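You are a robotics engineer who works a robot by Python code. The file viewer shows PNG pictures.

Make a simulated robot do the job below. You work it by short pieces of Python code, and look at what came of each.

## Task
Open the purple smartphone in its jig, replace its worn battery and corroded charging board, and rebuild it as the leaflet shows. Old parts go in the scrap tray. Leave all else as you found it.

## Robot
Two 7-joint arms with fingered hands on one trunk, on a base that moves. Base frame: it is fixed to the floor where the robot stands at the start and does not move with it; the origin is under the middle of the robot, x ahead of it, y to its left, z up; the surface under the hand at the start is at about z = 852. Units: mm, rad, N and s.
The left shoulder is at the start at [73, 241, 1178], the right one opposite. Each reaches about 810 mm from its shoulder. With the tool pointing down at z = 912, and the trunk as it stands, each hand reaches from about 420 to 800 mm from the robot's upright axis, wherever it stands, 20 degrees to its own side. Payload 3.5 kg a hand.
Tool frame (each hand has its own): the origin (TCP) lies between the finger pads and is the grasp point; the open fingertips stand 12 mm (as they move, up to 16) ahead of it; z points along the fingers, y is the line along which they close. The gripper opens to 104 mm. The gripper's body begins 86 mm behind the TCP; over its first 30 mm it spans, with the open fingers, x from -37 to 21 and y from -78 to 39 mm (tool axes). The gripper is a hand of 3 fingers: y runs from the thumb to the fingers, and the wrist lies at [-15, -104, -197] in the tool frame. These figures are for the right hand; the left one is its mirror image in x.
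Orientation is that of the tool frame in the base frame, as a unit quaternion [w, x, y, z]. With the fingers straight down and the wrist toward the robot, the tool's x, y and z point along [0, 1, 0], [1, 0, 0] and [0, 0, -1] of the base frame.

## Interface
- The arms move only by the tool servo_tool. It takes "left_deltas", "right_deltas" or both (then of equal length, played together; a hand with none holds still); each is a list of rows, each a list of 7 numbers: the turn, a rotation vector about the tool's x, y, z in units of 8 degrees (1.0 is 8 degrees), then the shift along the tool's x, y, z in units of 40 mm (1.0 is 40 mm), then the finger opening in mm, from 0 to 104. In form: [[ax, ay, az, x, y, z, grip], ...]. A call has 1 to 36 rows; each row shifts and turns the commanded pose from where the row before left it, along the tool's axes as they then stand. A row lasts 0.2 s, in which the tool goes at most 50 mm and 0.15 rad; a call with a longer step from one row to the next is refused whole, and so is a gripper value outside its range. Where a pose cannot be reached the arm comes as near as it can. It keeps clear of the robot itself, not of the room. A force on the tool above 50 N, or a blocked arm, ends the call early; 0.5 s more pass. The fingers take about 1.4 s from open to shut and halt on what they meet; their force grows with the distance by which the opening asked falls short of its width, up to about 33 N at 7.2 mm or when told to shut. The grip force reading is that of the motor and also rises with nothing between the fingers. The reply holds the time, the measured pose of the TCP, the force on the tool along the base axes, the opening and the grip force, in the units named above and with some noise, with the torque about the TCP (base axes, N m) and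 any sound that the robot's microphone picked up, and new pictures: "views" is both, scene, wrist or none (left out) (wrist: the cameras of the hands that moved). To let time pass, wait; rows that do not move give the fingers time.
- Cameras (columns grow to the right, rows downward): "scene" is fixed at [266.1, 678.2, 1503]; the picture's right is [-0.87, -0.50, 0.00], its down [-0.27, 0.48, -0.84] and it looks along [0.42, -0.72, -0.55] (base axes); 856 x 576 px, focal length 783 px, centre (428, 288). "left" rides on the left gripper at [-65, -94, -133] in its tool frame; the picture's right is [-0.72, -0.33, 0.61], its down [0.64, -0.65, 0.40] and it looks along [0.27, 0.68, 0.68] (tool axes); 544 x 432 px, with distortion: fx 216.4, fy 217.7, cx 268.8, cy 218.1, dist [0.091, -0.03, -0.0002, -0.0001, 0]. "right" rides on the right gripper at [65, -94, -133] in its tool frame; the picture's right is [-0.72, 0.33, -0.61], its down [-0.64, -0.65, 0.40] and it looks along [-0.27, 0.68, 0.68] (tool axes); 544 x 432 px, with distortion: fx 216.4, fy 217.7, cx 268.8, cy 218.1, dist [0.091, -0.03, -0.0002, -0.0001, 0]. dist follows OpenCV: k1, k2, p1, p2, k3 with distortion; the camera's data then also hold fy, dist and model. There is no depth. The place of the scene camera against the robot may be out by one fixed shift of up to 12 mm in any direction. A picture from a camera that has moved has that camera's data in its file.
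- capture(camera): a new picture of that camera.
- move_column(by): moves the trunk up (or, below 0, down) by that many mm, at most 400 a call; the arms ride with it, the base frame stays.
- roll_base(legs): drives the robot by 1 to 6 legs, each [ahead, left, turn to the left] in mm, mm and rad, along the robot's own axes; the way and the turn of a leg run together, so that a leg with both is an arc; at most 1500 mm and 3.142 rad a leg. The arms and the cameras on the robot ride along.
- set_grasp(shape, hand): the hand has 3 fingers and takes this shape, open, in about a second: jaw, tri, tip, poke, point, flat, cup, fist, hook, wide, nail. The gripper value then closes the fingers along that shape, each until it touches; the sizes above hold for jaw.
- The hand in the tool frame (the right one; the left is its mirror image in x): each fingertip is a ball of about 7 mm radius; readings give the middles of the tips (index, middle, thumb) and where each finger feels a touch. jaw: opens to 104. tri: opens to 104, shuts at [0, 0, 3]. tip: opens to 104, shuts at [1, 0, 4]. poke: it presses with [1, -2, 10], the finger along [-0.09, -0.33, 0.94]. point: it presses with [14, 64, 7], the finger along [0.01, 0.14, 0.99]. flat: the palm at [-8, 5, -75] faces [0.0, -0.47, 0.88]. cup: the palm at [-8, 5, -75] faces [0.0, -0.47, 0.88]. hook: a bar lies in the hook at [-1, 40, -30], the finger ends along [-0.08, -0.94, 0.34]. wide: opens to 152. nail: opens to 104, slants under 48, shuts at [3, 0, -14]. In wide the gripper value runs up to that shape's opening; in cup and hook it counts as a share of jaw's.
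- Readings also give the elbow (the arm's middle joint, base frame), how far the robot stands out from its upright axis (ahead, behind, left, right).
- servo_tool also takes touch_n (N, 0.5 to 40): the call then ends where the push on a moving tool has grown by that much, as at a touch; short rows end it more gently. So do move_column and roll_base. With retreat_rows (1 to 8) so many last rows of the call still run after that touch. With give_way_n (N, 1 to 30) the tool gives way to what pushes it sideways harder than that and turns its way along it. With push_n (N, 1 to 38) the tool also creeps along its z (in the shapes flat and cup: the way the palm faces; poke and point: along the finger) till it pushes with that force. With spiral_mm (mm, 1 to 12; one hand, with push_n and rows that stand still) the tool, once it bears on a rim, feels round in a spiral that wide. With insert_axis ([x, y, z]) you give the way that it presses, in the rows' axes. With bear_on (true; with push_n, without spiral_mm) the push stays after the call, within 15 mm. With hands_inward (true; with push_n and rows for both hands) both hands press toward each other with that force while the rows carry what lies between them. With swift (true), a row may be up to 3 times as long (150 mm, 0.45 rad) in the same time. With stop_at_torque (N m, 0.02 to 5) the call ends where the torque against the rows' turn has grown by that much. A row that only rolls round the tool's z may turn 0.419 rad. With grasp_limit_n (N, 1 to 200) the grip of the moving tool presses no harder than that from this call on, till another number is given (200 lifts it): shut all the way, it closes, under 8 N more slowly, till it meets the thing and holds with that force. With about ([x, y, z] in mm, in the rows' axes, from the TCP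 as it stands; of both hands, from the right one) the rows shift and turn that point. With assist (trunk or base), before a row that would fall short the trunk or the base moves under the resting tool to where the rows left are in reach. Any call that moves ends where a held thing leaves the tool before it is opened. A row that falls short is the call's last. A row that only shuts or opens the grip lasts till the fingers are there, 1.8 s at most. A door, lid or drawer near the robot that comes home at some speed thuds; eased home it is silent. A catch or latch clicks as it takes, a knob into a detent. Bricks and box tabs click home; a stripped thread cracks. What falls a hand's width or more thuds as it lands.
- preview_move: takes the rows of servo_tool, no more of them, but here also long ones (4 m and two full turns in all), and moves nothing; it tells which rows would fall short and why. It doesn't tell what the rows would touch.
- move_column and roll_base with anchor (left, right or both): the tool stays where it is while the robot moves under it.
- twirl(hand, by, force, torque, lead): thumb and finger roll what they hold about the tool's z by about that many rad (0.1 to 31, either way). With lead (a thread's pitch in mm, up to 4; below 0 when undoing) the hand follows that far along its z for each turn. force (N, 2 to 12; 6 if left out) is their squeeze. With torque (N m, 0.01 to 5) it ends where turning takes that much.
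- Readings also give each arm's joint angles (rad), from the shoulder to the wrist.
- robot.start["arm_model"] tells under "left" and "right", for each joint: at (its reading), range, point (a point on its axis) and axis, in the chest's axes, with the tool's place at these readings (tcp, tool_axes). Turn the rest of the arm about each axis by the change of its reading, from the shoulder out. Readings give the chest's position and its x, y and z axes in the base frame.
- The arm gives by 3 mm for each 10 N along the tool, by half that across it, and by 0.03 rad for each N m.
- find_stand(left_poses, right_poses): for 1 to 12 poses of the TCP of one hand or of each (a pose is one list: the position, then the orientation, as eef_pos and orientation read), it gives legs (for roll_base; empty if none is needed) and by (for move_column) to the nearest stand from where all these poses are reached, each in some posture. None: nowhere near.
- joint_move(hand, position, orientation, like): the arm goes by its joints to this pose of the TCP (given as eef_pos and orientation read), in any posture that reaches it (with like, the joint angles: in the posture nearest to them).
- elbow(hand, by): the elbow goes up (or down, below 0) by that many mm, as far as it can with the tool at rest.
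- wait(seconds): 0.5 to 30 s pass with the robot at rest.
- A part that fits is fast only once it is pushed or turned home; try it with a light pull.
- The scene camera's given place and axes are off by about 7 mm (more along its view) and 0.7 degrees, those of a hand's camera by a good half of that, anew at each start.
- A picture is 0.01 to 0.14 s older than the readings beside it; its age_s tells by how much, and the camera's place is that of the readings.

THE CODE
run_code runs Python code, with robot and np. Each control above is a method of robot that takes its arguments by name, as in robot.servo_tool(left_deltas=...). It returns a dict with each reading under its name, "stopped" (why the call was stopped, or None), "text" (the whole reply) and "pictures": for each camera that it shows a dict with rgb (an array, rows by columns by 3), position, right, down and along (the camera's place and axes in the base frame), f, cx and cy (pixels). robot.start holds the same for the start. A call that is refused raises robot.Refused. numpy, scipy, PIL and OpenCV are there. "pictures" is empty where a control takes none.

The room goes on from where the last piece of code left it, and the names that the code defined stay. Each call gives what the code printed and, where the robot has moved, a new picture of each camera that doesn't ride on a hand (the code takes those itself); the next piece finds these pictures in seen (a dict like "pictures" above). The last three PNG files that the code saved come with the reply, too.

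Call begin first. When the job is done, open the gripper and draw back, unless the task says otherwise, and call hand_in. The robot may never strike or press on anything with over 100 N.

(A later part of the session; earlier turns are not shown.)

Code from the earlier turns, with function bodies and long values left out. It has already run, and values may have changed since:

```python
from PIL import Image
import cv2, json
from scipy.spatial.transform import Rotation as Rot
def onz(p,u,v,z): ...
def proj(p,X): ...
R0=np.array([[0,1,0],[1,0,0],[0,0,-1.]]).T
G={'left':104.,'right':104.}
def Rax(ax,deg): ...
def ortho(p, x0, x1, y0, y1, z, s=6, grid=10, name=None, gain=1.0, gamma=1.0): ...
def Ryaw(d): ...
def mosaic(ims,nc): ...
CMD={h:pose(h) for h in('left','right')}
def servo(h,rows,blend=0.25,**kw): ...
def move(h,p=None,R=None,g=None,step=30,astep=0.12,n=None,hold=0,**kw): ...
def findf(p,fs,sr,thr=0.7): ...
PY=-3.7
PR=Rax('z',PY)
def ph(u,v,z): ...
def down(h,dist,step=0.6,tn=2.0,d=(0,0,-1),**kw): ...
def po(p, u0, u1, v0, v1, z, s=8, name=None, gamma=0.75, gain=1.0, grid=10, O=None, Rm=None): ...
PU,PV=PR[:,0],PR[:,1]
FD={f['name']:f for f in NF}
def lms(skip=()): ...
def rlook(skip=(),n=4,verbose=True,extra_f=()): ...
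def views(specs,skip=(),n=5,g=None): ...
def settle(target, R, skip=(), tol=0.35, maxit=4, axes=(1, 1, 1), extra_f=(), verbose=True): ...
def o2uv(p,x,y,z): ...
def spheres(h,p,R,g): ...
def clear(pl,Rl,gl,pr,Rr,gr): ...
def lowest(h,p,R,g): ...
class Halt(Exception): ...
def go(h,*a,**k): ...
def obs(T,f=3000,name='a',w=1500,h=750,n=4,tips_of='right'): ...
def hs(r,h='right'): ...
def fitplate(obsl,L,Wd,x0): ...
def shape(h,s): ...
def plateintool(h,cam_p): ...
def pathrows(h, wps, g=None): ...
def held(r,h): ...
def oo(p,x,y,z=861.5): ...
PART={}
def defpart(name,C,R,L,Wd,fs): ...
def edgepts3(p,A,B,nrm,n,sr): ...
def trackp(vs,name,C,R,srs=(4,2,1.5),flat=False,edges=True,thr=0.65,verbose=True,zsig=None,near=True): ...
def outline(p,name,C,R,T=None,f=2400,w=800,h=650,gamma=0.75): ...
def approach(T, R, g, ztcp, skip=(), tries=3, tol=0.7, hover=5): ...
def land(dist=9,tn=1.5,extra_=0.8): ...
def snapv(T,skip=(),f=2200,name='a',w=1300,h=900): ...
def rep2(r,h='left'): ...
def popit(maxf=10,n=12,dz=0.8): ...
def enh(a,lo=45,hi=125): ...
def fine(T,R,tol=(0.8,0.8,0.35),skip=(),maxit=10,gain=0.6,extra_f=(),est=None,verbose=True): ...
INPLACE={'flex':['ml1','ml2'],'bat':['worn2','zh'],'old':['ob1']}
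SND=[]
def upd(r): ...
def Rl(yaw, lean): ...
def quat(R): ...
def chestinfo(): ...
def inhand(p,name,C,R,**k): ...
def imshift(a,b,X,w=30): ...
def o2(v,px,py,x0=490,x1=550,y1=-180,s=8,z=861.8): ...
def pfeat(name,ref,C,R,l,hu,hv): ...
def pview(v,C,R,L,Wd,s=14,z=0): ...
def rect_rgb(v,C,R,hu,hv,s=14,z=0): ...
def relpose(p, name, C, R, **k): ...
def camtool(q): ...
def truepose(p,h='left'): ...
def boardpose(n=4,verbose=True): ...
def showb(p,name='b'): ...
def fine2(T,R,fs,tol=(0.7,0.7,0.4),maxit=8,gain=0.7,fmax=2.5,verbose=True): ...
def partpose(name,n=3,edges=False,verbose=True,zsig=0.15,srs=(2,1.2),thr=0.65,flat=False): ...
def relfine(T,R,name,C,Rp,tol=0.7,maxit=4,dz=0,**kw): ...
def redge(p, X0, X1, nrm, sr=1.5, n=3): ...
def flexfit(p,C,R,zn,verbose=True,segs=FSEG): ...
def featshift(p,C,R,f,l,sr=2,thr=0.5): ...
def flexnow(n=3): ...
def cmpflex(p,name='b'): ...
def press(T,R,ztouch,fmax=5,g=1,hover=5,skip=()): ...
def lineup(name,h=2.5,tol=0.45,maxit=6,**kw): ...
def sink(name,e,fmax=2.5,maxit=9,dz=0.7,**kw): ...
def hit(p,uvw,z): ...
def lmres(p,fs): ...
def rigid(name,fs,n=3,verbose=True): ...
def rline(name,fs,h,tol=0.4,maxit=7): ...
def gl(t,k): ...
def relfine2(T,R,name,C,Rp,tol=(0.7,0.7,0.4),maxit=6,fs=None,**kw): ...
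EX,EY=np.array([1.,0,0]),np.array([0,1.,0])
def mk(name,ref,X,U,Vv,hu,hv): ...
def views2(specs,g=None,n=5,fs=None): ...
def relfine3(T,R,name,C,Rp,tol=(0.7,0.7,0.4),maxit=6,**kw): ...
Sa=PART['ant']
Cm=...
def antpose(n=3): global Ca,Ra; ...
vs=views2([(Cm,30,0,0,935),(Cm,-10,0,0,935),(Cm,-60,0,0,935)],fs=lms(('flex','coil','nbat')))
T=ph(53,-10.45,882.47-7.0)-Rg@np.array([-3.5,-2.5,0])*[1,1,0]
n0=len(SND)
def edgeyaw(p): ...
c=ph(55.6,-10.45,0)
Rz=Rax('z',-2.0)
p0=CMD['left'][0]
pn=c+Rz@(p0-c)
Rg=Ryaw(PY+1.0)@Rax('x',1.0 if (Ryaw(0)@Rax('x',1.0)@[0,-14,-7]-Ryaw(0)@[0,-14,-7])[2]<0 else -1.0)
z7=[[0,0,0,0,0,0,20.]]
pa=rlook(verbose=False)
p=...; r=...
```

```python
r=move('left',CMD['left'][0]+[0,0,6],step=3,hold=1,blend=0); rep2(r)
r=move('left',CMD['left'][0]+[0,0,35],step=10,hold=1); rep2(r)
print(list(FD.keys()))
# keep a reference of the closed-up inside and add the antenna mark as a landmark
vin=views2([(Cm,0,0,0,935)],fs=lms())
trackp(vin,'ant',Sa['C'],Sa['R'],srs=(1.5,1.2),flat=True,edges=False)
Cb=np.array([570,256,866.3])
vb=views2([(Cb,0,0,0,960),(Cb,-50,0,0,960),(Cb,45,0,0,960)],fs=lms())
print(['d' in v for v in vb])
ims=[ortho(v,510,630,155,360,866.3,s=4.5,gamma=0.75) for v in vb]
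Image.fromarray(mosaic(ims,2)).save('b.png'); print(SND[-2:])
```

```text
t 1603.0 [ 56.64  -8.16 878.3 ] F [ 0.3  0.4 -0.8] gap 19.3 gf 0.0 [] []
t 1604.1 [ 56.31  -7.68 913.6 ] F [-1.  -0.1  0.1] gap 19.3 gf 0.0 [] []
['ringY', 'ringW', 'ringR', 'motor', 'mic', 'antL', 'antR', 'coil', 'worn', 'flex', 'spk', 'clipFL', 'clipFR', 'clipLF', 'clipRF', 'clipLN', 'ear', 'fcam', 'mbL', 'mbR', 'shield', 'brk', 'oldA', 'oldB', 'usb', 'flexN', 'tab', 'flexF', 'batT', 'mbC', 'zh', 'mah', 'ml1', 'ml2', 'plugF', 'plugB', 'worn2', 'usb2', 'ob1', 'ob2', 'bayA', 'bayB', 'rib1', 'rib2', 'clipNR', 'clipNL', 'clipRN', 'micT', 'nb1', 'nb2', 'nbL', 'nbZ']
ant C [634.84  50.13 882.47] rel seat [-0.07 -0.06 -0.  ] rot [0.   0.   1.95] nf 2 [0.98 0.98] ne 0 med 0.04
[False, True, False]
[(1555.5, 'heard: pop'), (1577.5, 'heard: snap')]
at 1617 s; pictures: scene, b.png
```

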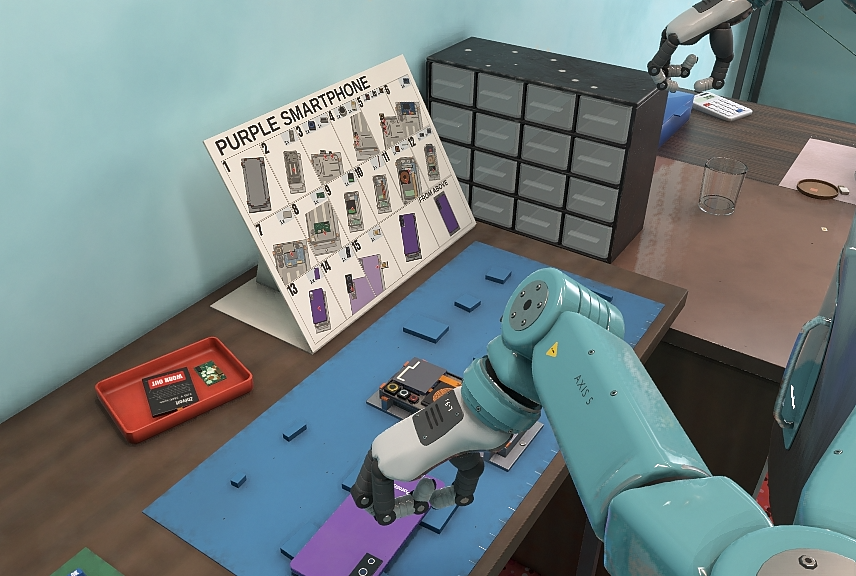

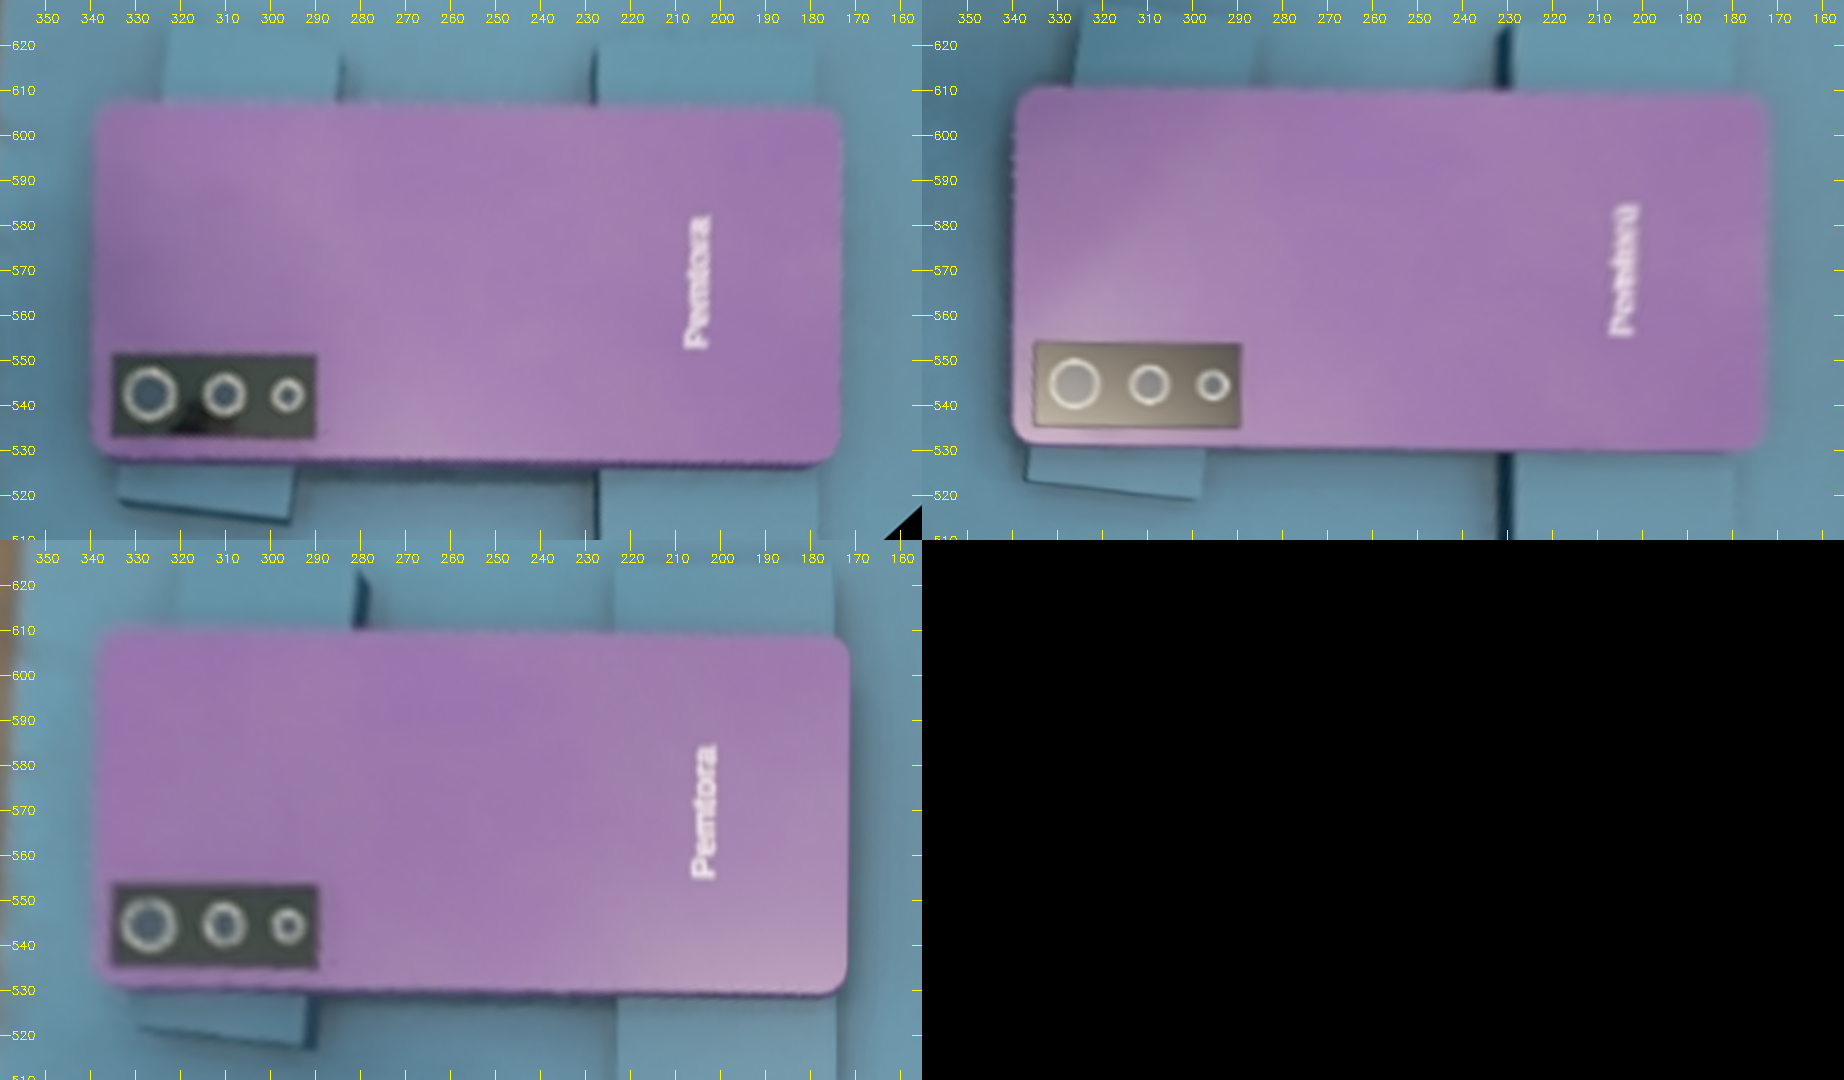

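```python
Ca,Ra=trackp(vin,'ant',Sa['C'],Sa['R'],srs=(1.5,1.2),flat=True,edges=False,verbose=False)
FD['antL2']=mk('antL2',vin[0],ph(70,6,882.47),PU,PV,7,8); FD['antR2']=mk('antR2',vin[0],ph(72,-19,882.47),PU,PV,6,12); INPLACE['ant']=['antL2','antR2']; INPLACE['spk']=['spk']
Cl=np.array([570,225,866.3])
vb2=views2([(Cl,-20,0,0,945),(Cl,-55,0,0,945),(Cl,-90,0,0,945)],fs=lms())
for v in vb2: print([f['name'] for f,_,_ in findf(v,lms(),2,0.75)], v.get('d'))
vv=[v for v in vb2+[vb[1]] if 'd' in v]
for z in (865.3,866.3,867.3):
    fl=mk('logo',vv[0],onz(vv[0],*proj(vv[0],np.array([569.5,204,866.3])),z),EX,EY,17,6)
    print(z,[ (onz(v,*uv,z)-fl['X'])[:2].round(2) for v in vv for _,uv,c in findf(v,[fl],4,0.6)])
Image.fromarray(mosaic([ortho(v,510,630,155,360,866.3,s=4.5,gamma=0.75) for v in vv],2)).save('b.png')
```

```text
['ringY', 'ringW', 'motor', 'clipLF', '13', 'p13', 'nbL', 'ml1', 'ml2', 'coil', 'antL2', 'antR2'] [-0.45 -0.53  0.49 -1.13  0.44  0.26]
['ringY', 'motor', 'mic', 'clipLF', '13', '14', 'p13', 'p14', 'p7', 'p8', 'micT', 'nbL', 'ml1', 'ml2', 'coil', 'antL2', 'antR2', 'spk'] [-0.88 -1.11  0.79 -0.86  0.2  -0.33]
['ringY', 'mic', 'clipLF', 'micT', 'nbL', 'ml2', 'coil', 'antL2', 'antR2', 'spk'] [-0.1  -0.05  0.21 -0.1   0.19  0.34]
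865.3 [array([ 0., -0.]), array([-0.51,  0.26]), array([-0.85,  0.15]), array([-0.33, -0.12])]
866.3 [array([ 0., -0.]), array([-0.23,  0.47]), array([-0.3 ,  0.41]), array([-0.13,  0.2 ])]
867.3 [array([ 0., -0.]), array([-0.  ,  0.69]), array([0.25, 0.68]), array([0.06, 0.54])]
at 1625 s; pictures: scene, b.png
```

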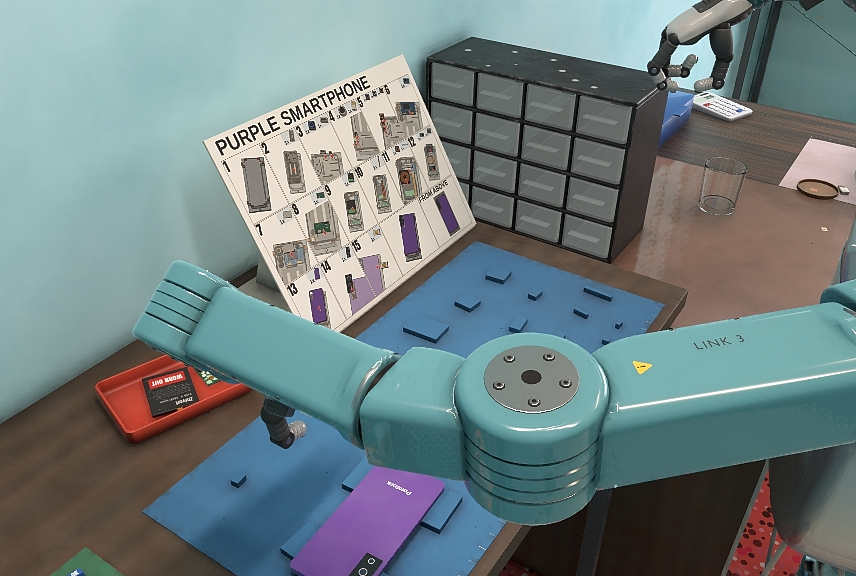

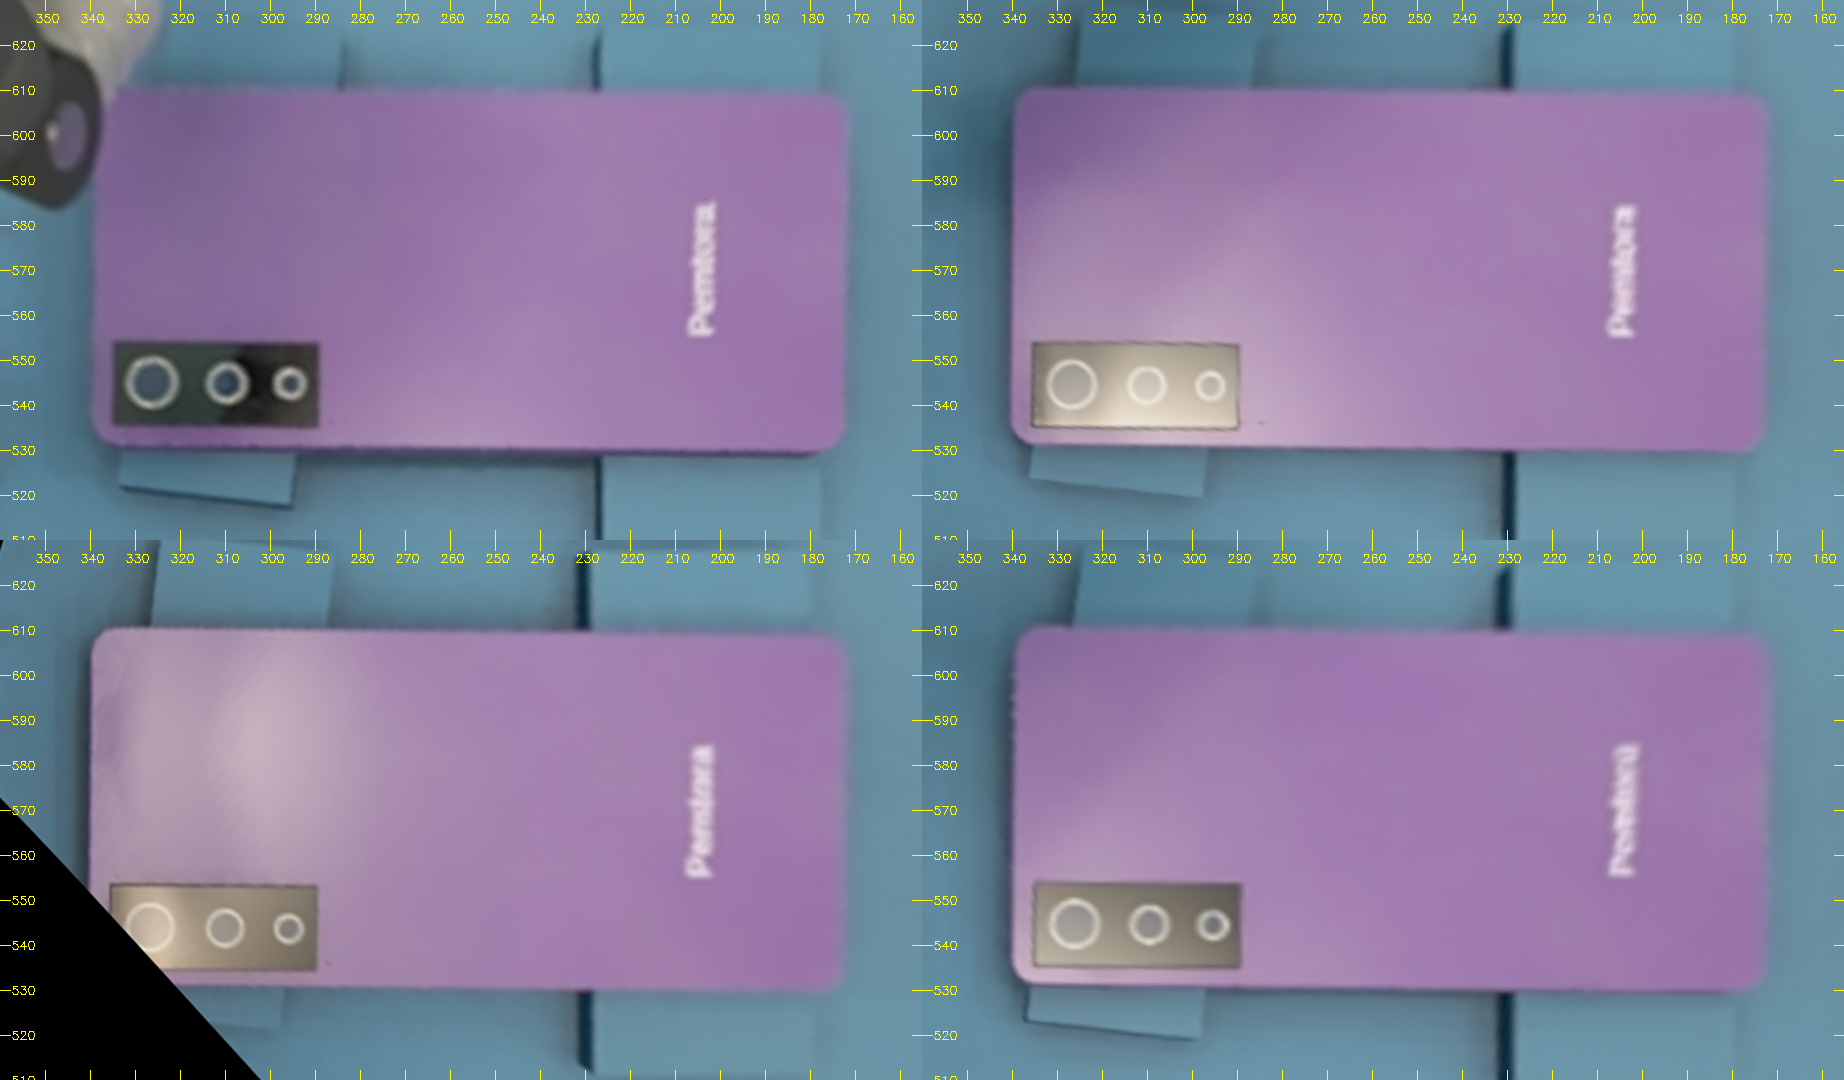

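```python
defpart('back',[570.2,256,866.4],Rax('z',89.6),167.3,79.5,[])
Cb,Rb=trackp(vv,'back',[570.2,256,866.4],Rax('z',89.6),srs=(2,1.5),flat=True,near=False)
print(Rot.from_matrix(Rb).as_euler('xyz',degrees=True))
for v in vv: trackp([v],'back',Cb,Rb,srs=(1.5,),flat=True,near=True)
# per-view local outline and ring centres
ims=[]
for v in vv[:3]:
    a=po(v,-90,90,-46,46,866.4,s=6,O=np.r_[Cb[:2],0],Rm=Rb)
    f=lambda u,w:(int(round((46-w)*6-.5)),int(round((90-u)*6-.5)))
    cv2.rectangle(a,f(83.65,39.75),f(-83.65,-39.75),(0,255,0),1)
    for u,w in[(69.97,26.42),(53.72,26.51),(39.8,26.5)]: cv2.drawMarker(a,f(u,w),(255,0,0),0,14,1)
    ims.append(a)
Image.fromarray(mosaic(ims,3)).save('b.png')
```

```text
back C [570.06 255.91 866.4 ] rel seat [-0.13 -0.1   0.  ] rot [-0.    0.   93.08] nf 0 [] ne 125 med 0.62
[-0.    0.   89.38]
back C [570.28 255.46 866.4 ] rel seat [ 0.11 -0.53  0.  ] rot [-0.    0.   92.99] nf 0 [] ne 41 med 0.21
back C [570.09 256.18 866.4 ] rel seat [-0.13  0.17  0.  ] rot [-0.    0.   93.08] nf 0 [] ne 44 med 0.18
back C [570.   256.08 866.4 ] rel seat [-0.2   0.07  0.  ] rot [-0.    0.   93.21] nf 0 [] ne 41 med 0.5
back C [570.04 255.68 866.4 ] rel seat [-0.13 -0.33  0.  ] rot [-0.    0.   92.98] nf 0 [] ne 41 med 0.24
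at 1625 s; pictures: b.png
```

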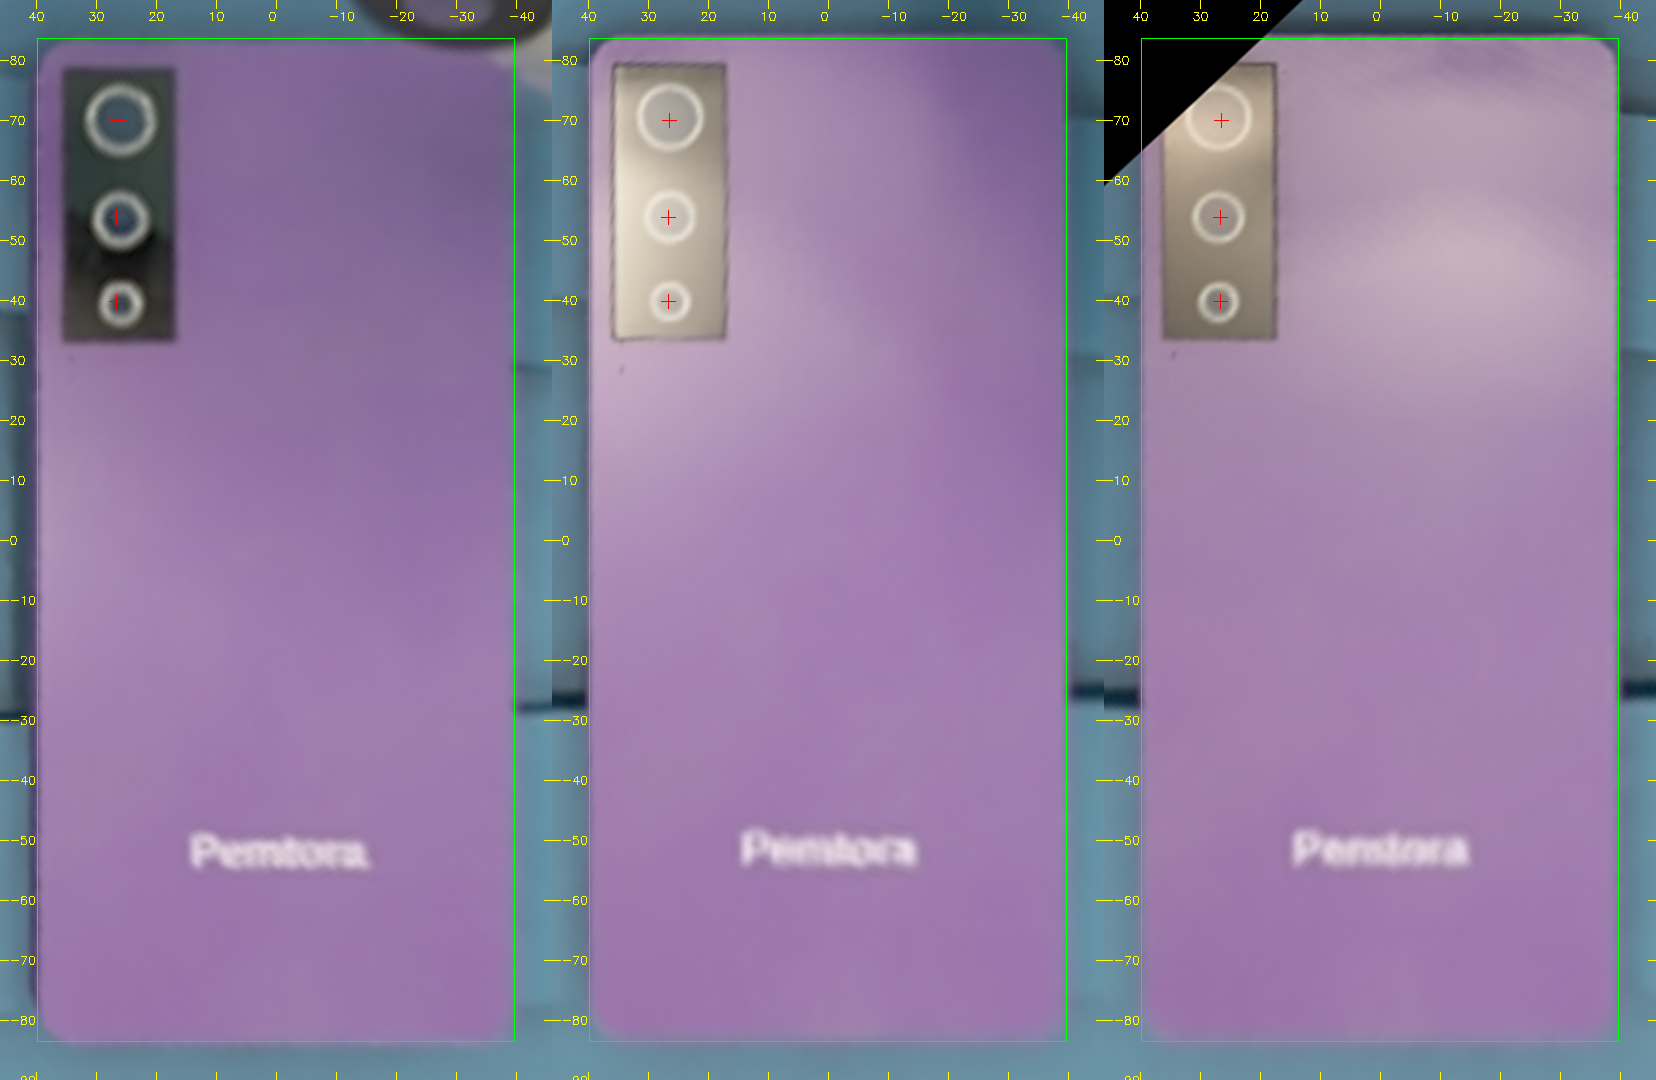

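```python
C0,R0b=trackp([vv[0]],'back',Cb,Rb,srs=(1.5,),flat=True,near=True,verbose=False)
defpart('back',C0,R0b,167.3,79.5,[pfeat('lgA',vv[0],C0,R0b,[-51.8,8,0],6,9),pfeat('lgB',vv[0],C0,R0b,[-51.8,-9,0],6,9)])
PART['back']['C']=ph(0,0,883.6); PART['back']['R']=PR.copy(); Sk=PART['back']
Cb,Rb=trackp(vv,'back',Cb,Rb,srs=(1.5,1.2),flat=True,near=False)
Rg=Rb@Ryaw(-90); print(np.degrees(Rot.from_matrix(Rg@R0.T).as_rotvec()))
T=Cb-Rg@np.array([-1,-0.3,0.6]); print(T)
go('left',[600,270,950],Ryaw(-45),step=20); go('left',T+[0,0,70],Rg,step=20,hold=1)
shape('left','jaw'); go('left',T+[0,0,20],g=96,step=12,hold=2)
p=relfine3(T+[0,0,20],Rg,'back',Cb,Rb,tol=(1.2,1.0,1.5),maxit=3,srs=(3,1.5),edges=False)
r=down('left',19.5,step=2.0,tn=2.0,blend=0); rep2(r)
p=relfine3(T,Rg,'back',Cb,Rb,tol=(1.5,0.7,0.5),maxit=6,srs=(3,1.5),edges=False)
Image.fromarray(cv2.resize(p['rgb'].astype(np.uint8),None,fx=2.5,fy=2.5,interpolation=cv2.INTER_CUBIC)).save('a.png')
```

```text
back C [570.03 255.85 866.4 ] rel seat [-22.41 190.61 -17.2 ] rot [-0.    0.   93.08] nf 8 [1.   1.   0.98 0.98 0.99 0.99 0.98 0.97] ne 125 med 0.65
[-0.   -0.   -0.62]
[570.34 256.85 867.  ]
  e [ 0.51 -0.49  0.1 ] shift [-0.26  0.02] lm [-0.1  0.1 -0.1]
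t 1633.7 [-21.48 191.11 866.2 ] F [-1.  -0.8  0. ] gap 95.5 gf 0.0 [] []
  e [0.06 0.26 1.01] shift [0.05 0.6 ] lm [-0.   0.2 -0. ]
  e [ 0.14 -0.    1.14] shift [0.14 0.61] lm [-0.1  0.2  0.1]
  e [0.19 0.02 0.03] shift [0.1  0.48] lm [-0.   0.1  0. ]
at 1635 s; pictures: scene, a.png
```

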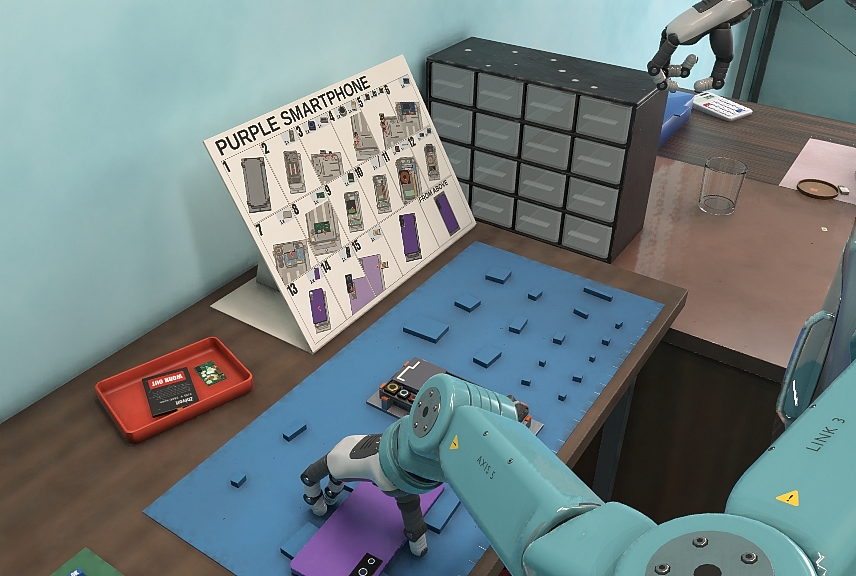

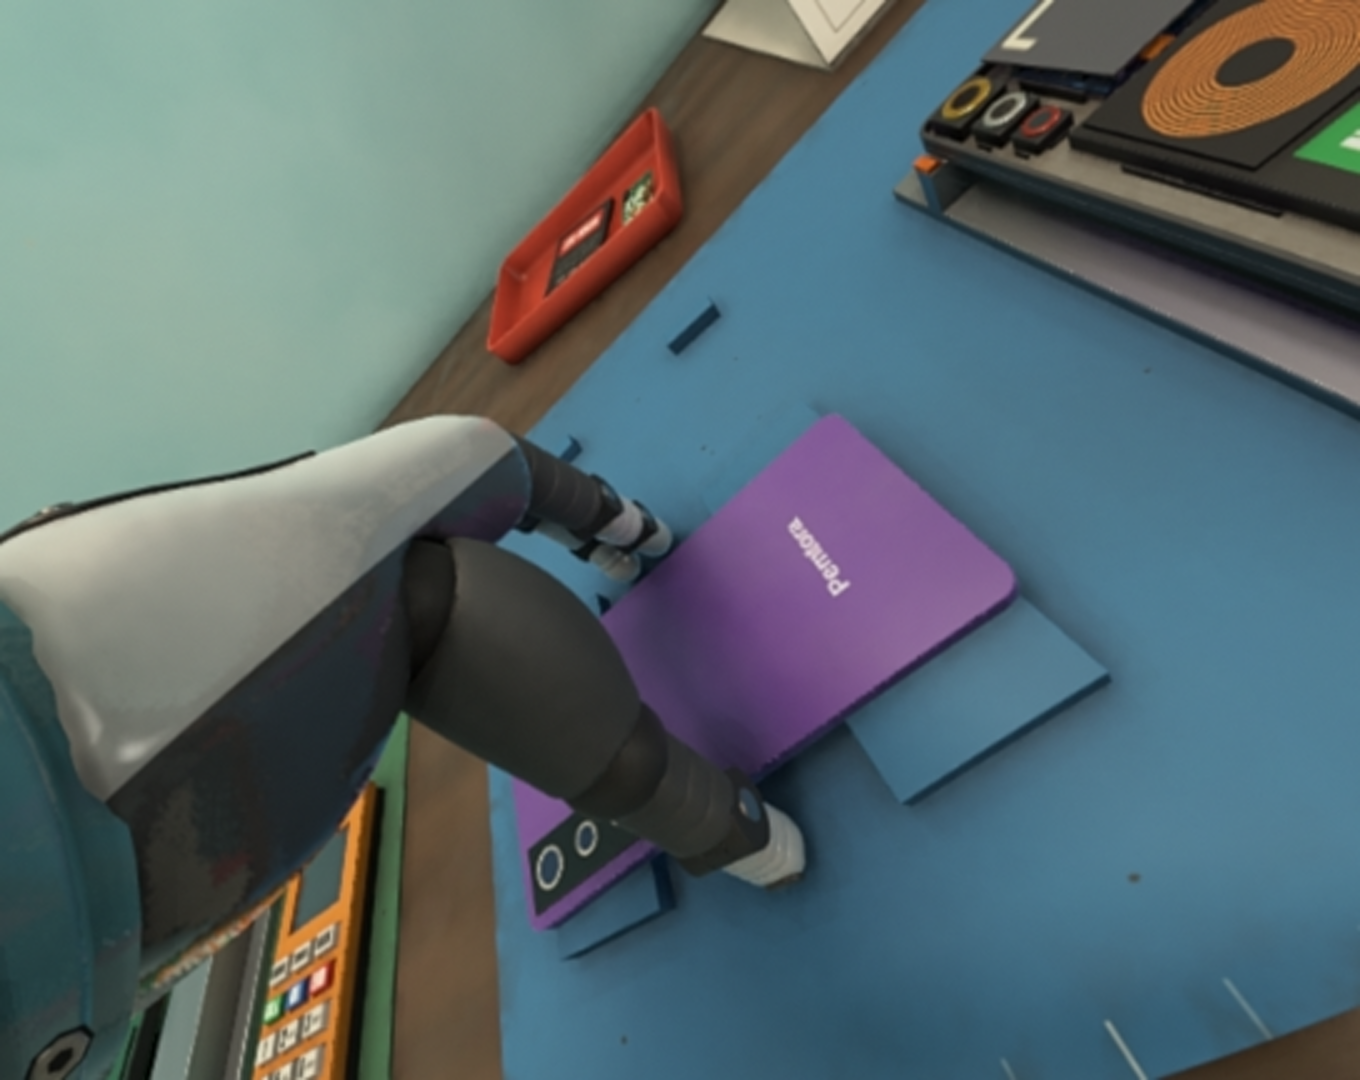

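```python
p=rlook(n=8,verbose=True); C1,R1=trackp([p],'back',Cb,Rb,srs=(2,1.2),flat=True,edges=True,near=False)
fsH=[pfeat('lgA',p,C1,R1,[-51.8,8,0],6,9),pfeat('lgB',p,C1,R1,[-51.8,-9,0],6,9),pfeat('rY',p,C1,R1,[70,26.4,0.2],7.5,7.5),pfeat('rW',p,C1,R1,[55,27,0.2],6,6)]
defpart('backH',C1,R1,167.3,79.5,fsH); PART['backH']['C']=Sk['C'].copy(); PART['backH']['R']=PR.copy()
r=move('left',g=60,hold=3,blend=0,grasp_limit_n=15); rep2(r); print(r['left_fingertips'])
def inhand(p,C,R,**kw):
    pt,Rt=truepose(p); C3,R3=trackp([p],'backH',C,R,srs=(3,1.2),edges=False,verbose=False,**kw)
    print('  in hand',Rt.T@(C3-pt),Rot.from_matrix(Ryaw(-90)@Rt.T@R3).as_euler('xyz',degrees=True),'tcp',pt); return C3,R3,pt,Rt
p=rlook(n=5,verbose=False); C3,R3,pt,Rt=inhand(p,C1,R1,flat=True); C3,R3,pt,Rt=inhand(p,C3,R3,zsig=0.3)
CH,RH=Rt.T@(C3-pt),Rt.T@R3
r=move('left',CMD['left'][0]+[0,0,7],step=1.5,hold=3,blend=0); rep2(r)
p=rlook(n=5,verbose=False); pt,Rt=truepose(p); C3,R3,pt,Rt=inhand(p,pt+Rt@CH,Rt@RH,zsig=0.3)
Image.fromarray(outline(p,'backH',C3,R3,T=C3+R3@[-15,0,0],w=1600,h=1100,f=1100)).save('b.png')
```

```text
['ringY', 'ringW', 'clipLF', 'coil'] d [-0.67  0.19  0.17  0.37  0.8   0.34] rms 0.13996716319484925
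back C [570.2  256.37 866.41] rel seat [-22.28 191.13 -17.19] rot [-0.    0.   92.88] nf 2 [0.99 0.99] ne 26 med 0.22
t 1636.7 [-21.92 191.79 866.3 ] F [-0.  -0.2  0. ] gap 75.1 gf 14.9 [('idx', [-6.4, 40.1, 4.1]), ('mid', [11.3, 40.4, 4.2]), ('thb', [0.4, -39.6, 3.7])] []
[[-5.8, 43.3, 3.9], [11.0, 43.9, 3.7], [0.7, -44.8, 3.1]]
  in hand [0.55 1.34 0.58] [ 0.04  0.15 -0.28] tcp [570.33 256.64 866.99]
  in hand [0.06 1.56 0.32] [ 0.64 -0.09  0.21] tcp [570.33 256.64 866.99]
t 1638.4 [-22.96 192.32 873.1 ] F [-0.1 -0.  -0.1] gap 76.5 gf 15.1 [('idx', [-6.1, 40.9, 4.2]), ('mid', [10.3, 39.9, 3.6]), ('thb', [-0.7, -38.9, 3.0])] []
  in hand [-0.46  1.95  0.21] [ 0.76 -0.09  1.08] tcp [569.83 257.5  873.25]
at 1638 s; pictures: scene, b.png
```

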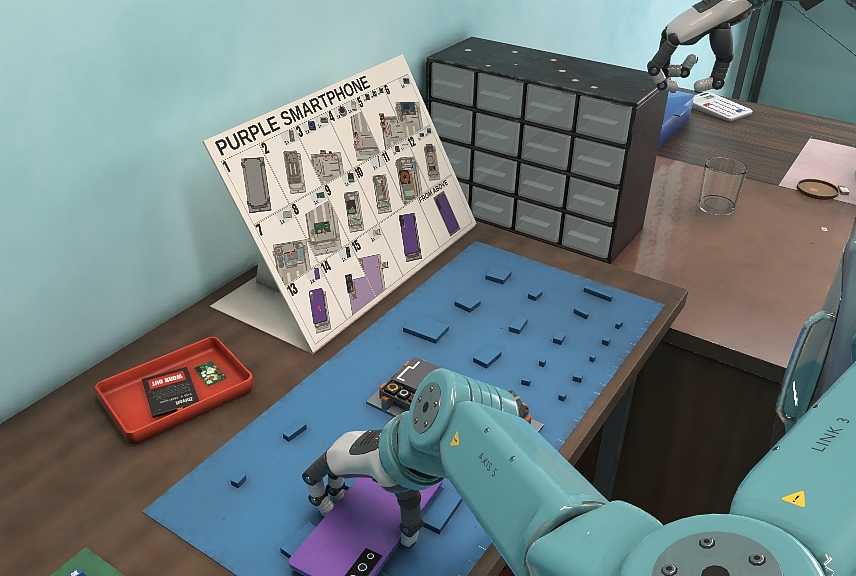

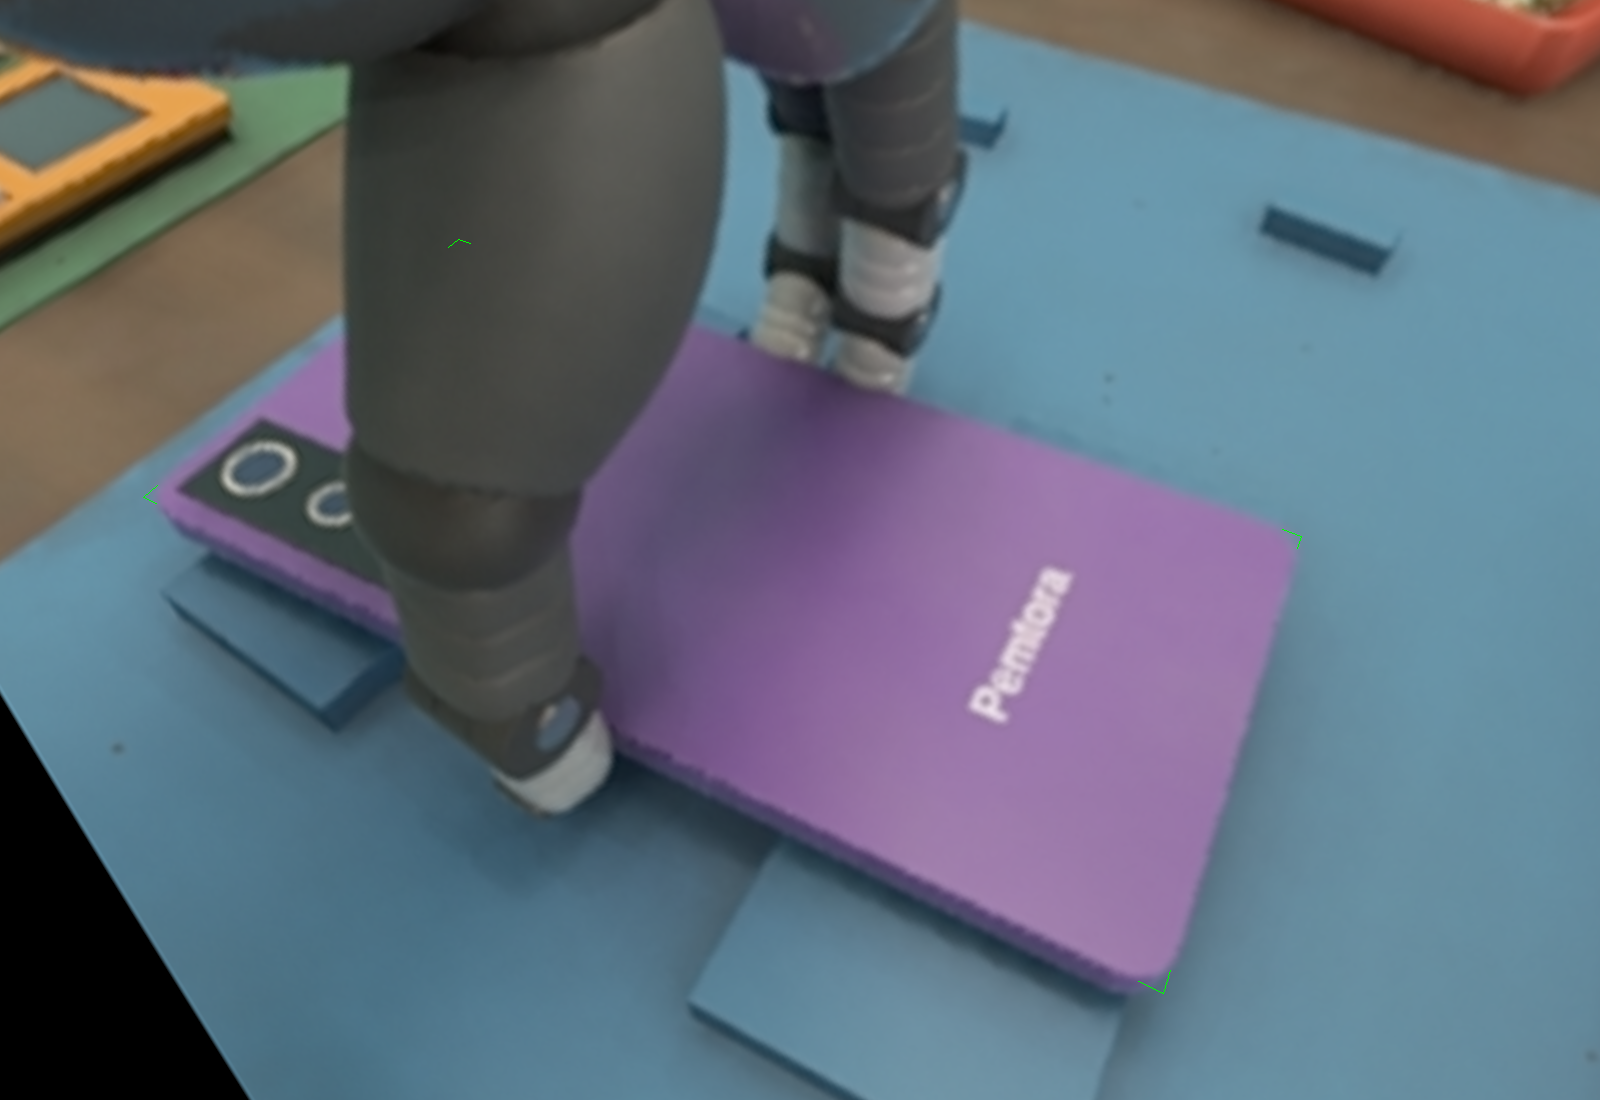

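```python
CH,RH=Rt.T@(C3-pt),Rt.T@R3
Rs=PR@RH.T; p0=CMD['left'][0]
rows=pathrows('left',[([p0[0],p0[1],905],None,6),([580,215,905],Rs,26)])
r=servo('left',rows+[[0]*6+[G['left']]]*3); rep2(r)
p=rlook(n=8); pt,Rt=truepose(p); C3,R3,pt,Rt=inhand(p,pt+Rt@CH,Rt@RH,zsig=0.3)
C4,R4=trackp([p],'backH',C3,R3,srs=(1.5,1.2),edges=True,near=False,zsig=1.0); print(Rt.T@(C4-pt),Rot.from_matrix(Ryaw(-90)@Rt.T@R4).as_euler('xyz',degrees=True))
Image.fromarray(outline(p,'backH',C4,R4,T=C4+R4@[-15,0,0],w=1600,h=1100,f=1100)).save('b.png')
```

```text
t 1645.5 [-10.76 152.42 905.5 ] F [-0.3  0.2 -0.3] gap 77.1 gf 15.5 [('idx', [-5.4, 40.2, 4.3]), ('mid', [9.9, 40.5, 4.2]), ('thb', [-0.2, -39.2, 3.2])] []
['mic', 'micT', 'nbL', 'spk'] d [-0.35 -0.2  -0.2  -0.5   0.8  -0.05] rms 0.11367745843338598
  in hand [-0.1   1.36  0.13] [0.62 1.57 0.36] tcp [580.55 215.33 904.86]
backH C [580.36 213.87 904.76] rel seat [ -9.4  149.37  21.16] rot [-0.9   1.45 -0.61] nf 4 [0.99 1.   0.98 0.76] ne 23 med 0.32
[-0.07  1.47  0.13] [-0.01  1.16  0.52]
at 1646 s; pictures: scene, b.png
```

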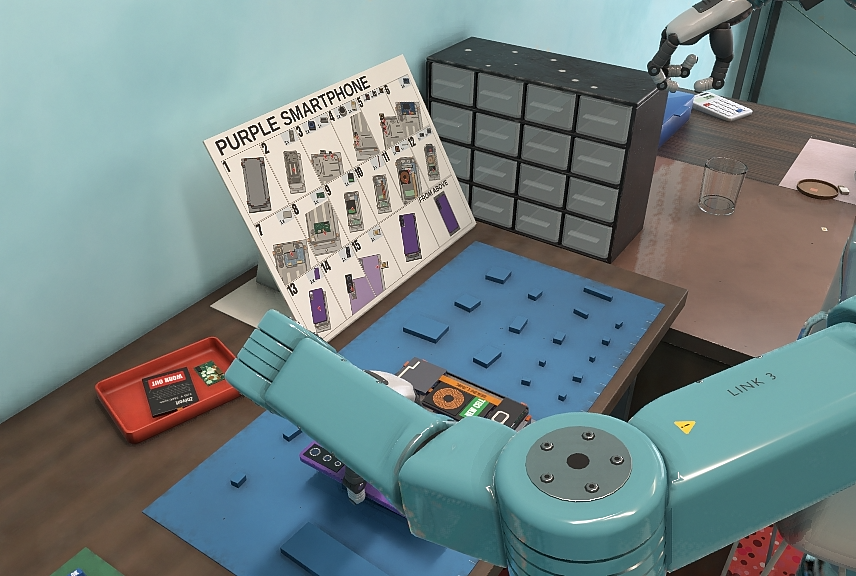

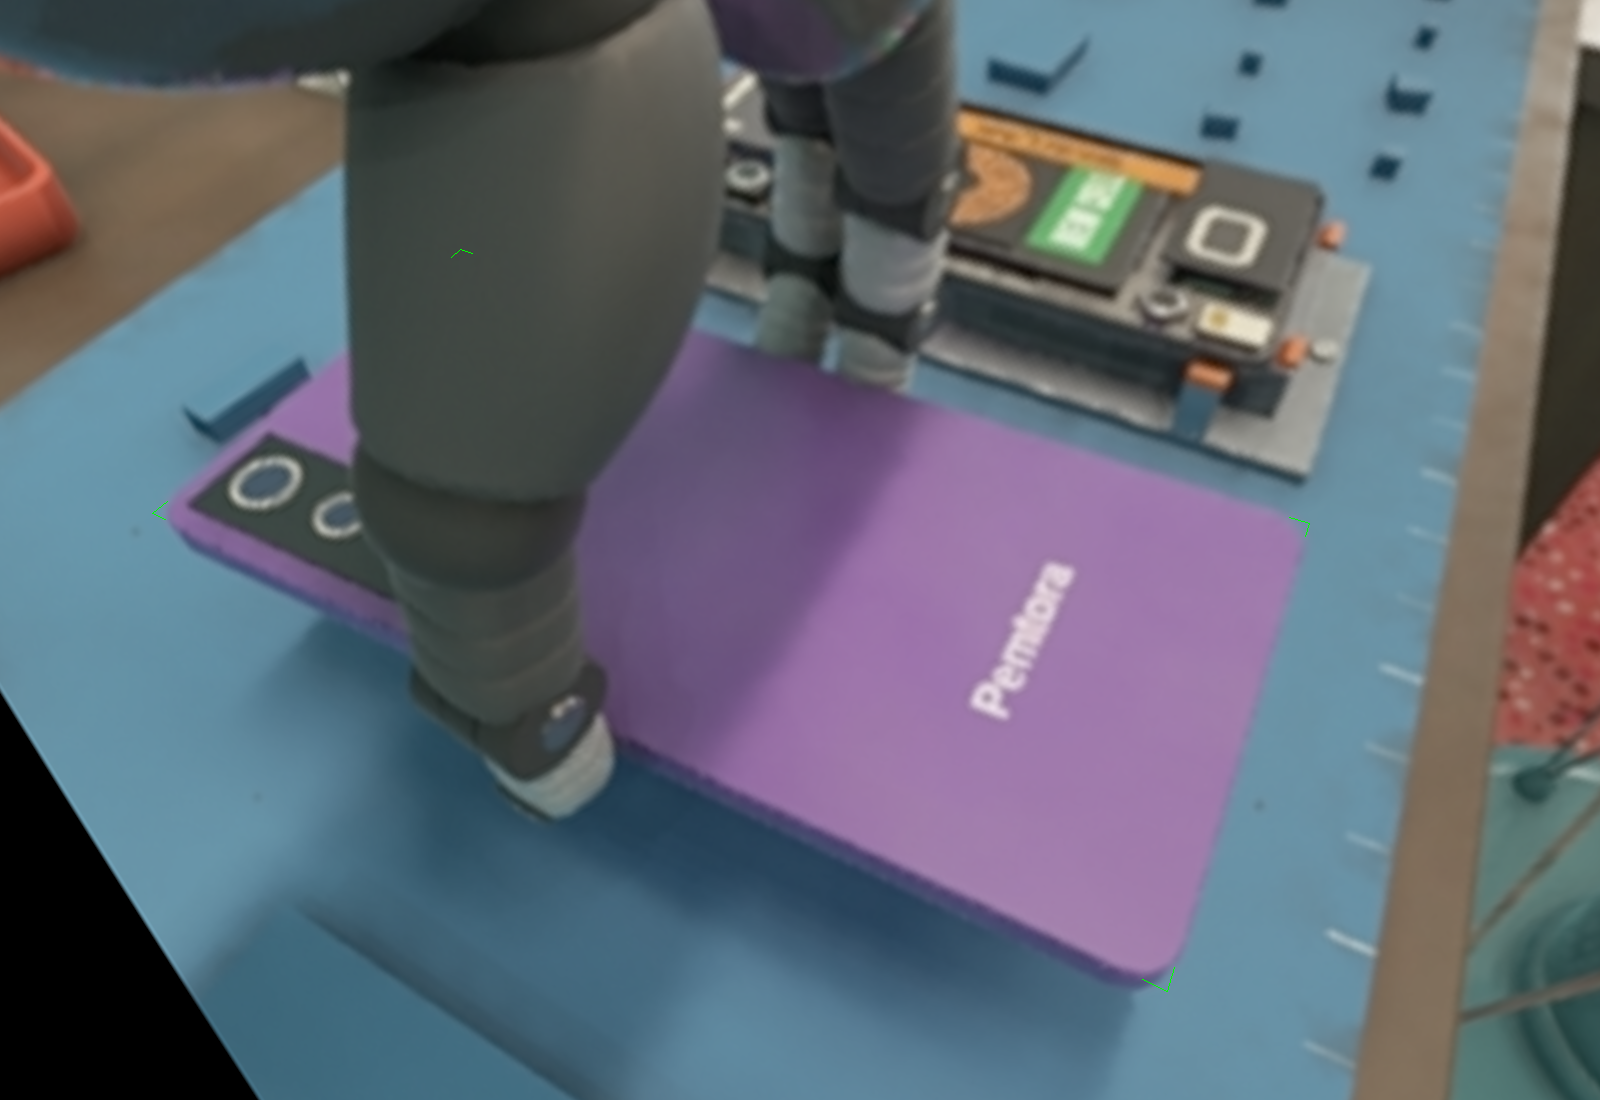

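```python
pA=p; CH,RH=Rt.T@(C4-pt),Rt.T@R4
Rs=PR@RH.T; Ts=Sk['C']-Rs@CH
r=servo('left',pathrows('left',[(Ts+PR@[35,70,20],Rs,10)])+[[0]*6+[G['left']]]*2); rep2(r)
pB=rlook(n=8); pt,Rt=truepose(pB); C3,R3,pt,Rt=inhand(pB,pt+Rt@CH,Rt@RH,zsig=0.3)
Image.fromarray(cv2.resize(pB['rgb'].astype(np.uint8),None,fx=2.5,fy=2.5,interpolation=cv2.INTER_CUBIC)).save('a.png')
ims=[ortho(v,430,640,-200,200,852.5,s=3,gamma=0.8,grid=20) for v in (pA,pB)]
Image.fromarray(mosaic(ims,1)).save('b.png')
```

```text
t 1648.0 [ 34.25  71.66 903.8 ] F [-0.3  0.1 -0.1] gap 78.6 gf 14.9 [('idx', [-6.1, 39.6, 3.5]), ('mid', [10.1, 39.5, 4.6]), ('thb', [0.2, -38.9, 3.2])] []
['motor', 'mic', 'clipNR', 'micT', 'ml1', 'ml2', 'coil', 'antL2', 'spk'] d [ 0.2   0.12 -0.66  0.23 -0.13  3.48] rms 0.20504586069964903
  in hand [-0.1   1.23  0.11] [ 0.78  1.28 -0.02] tcp [619.78 133.03 902.69]
at 1648 s; pictures: scene, a.png, b.png
```

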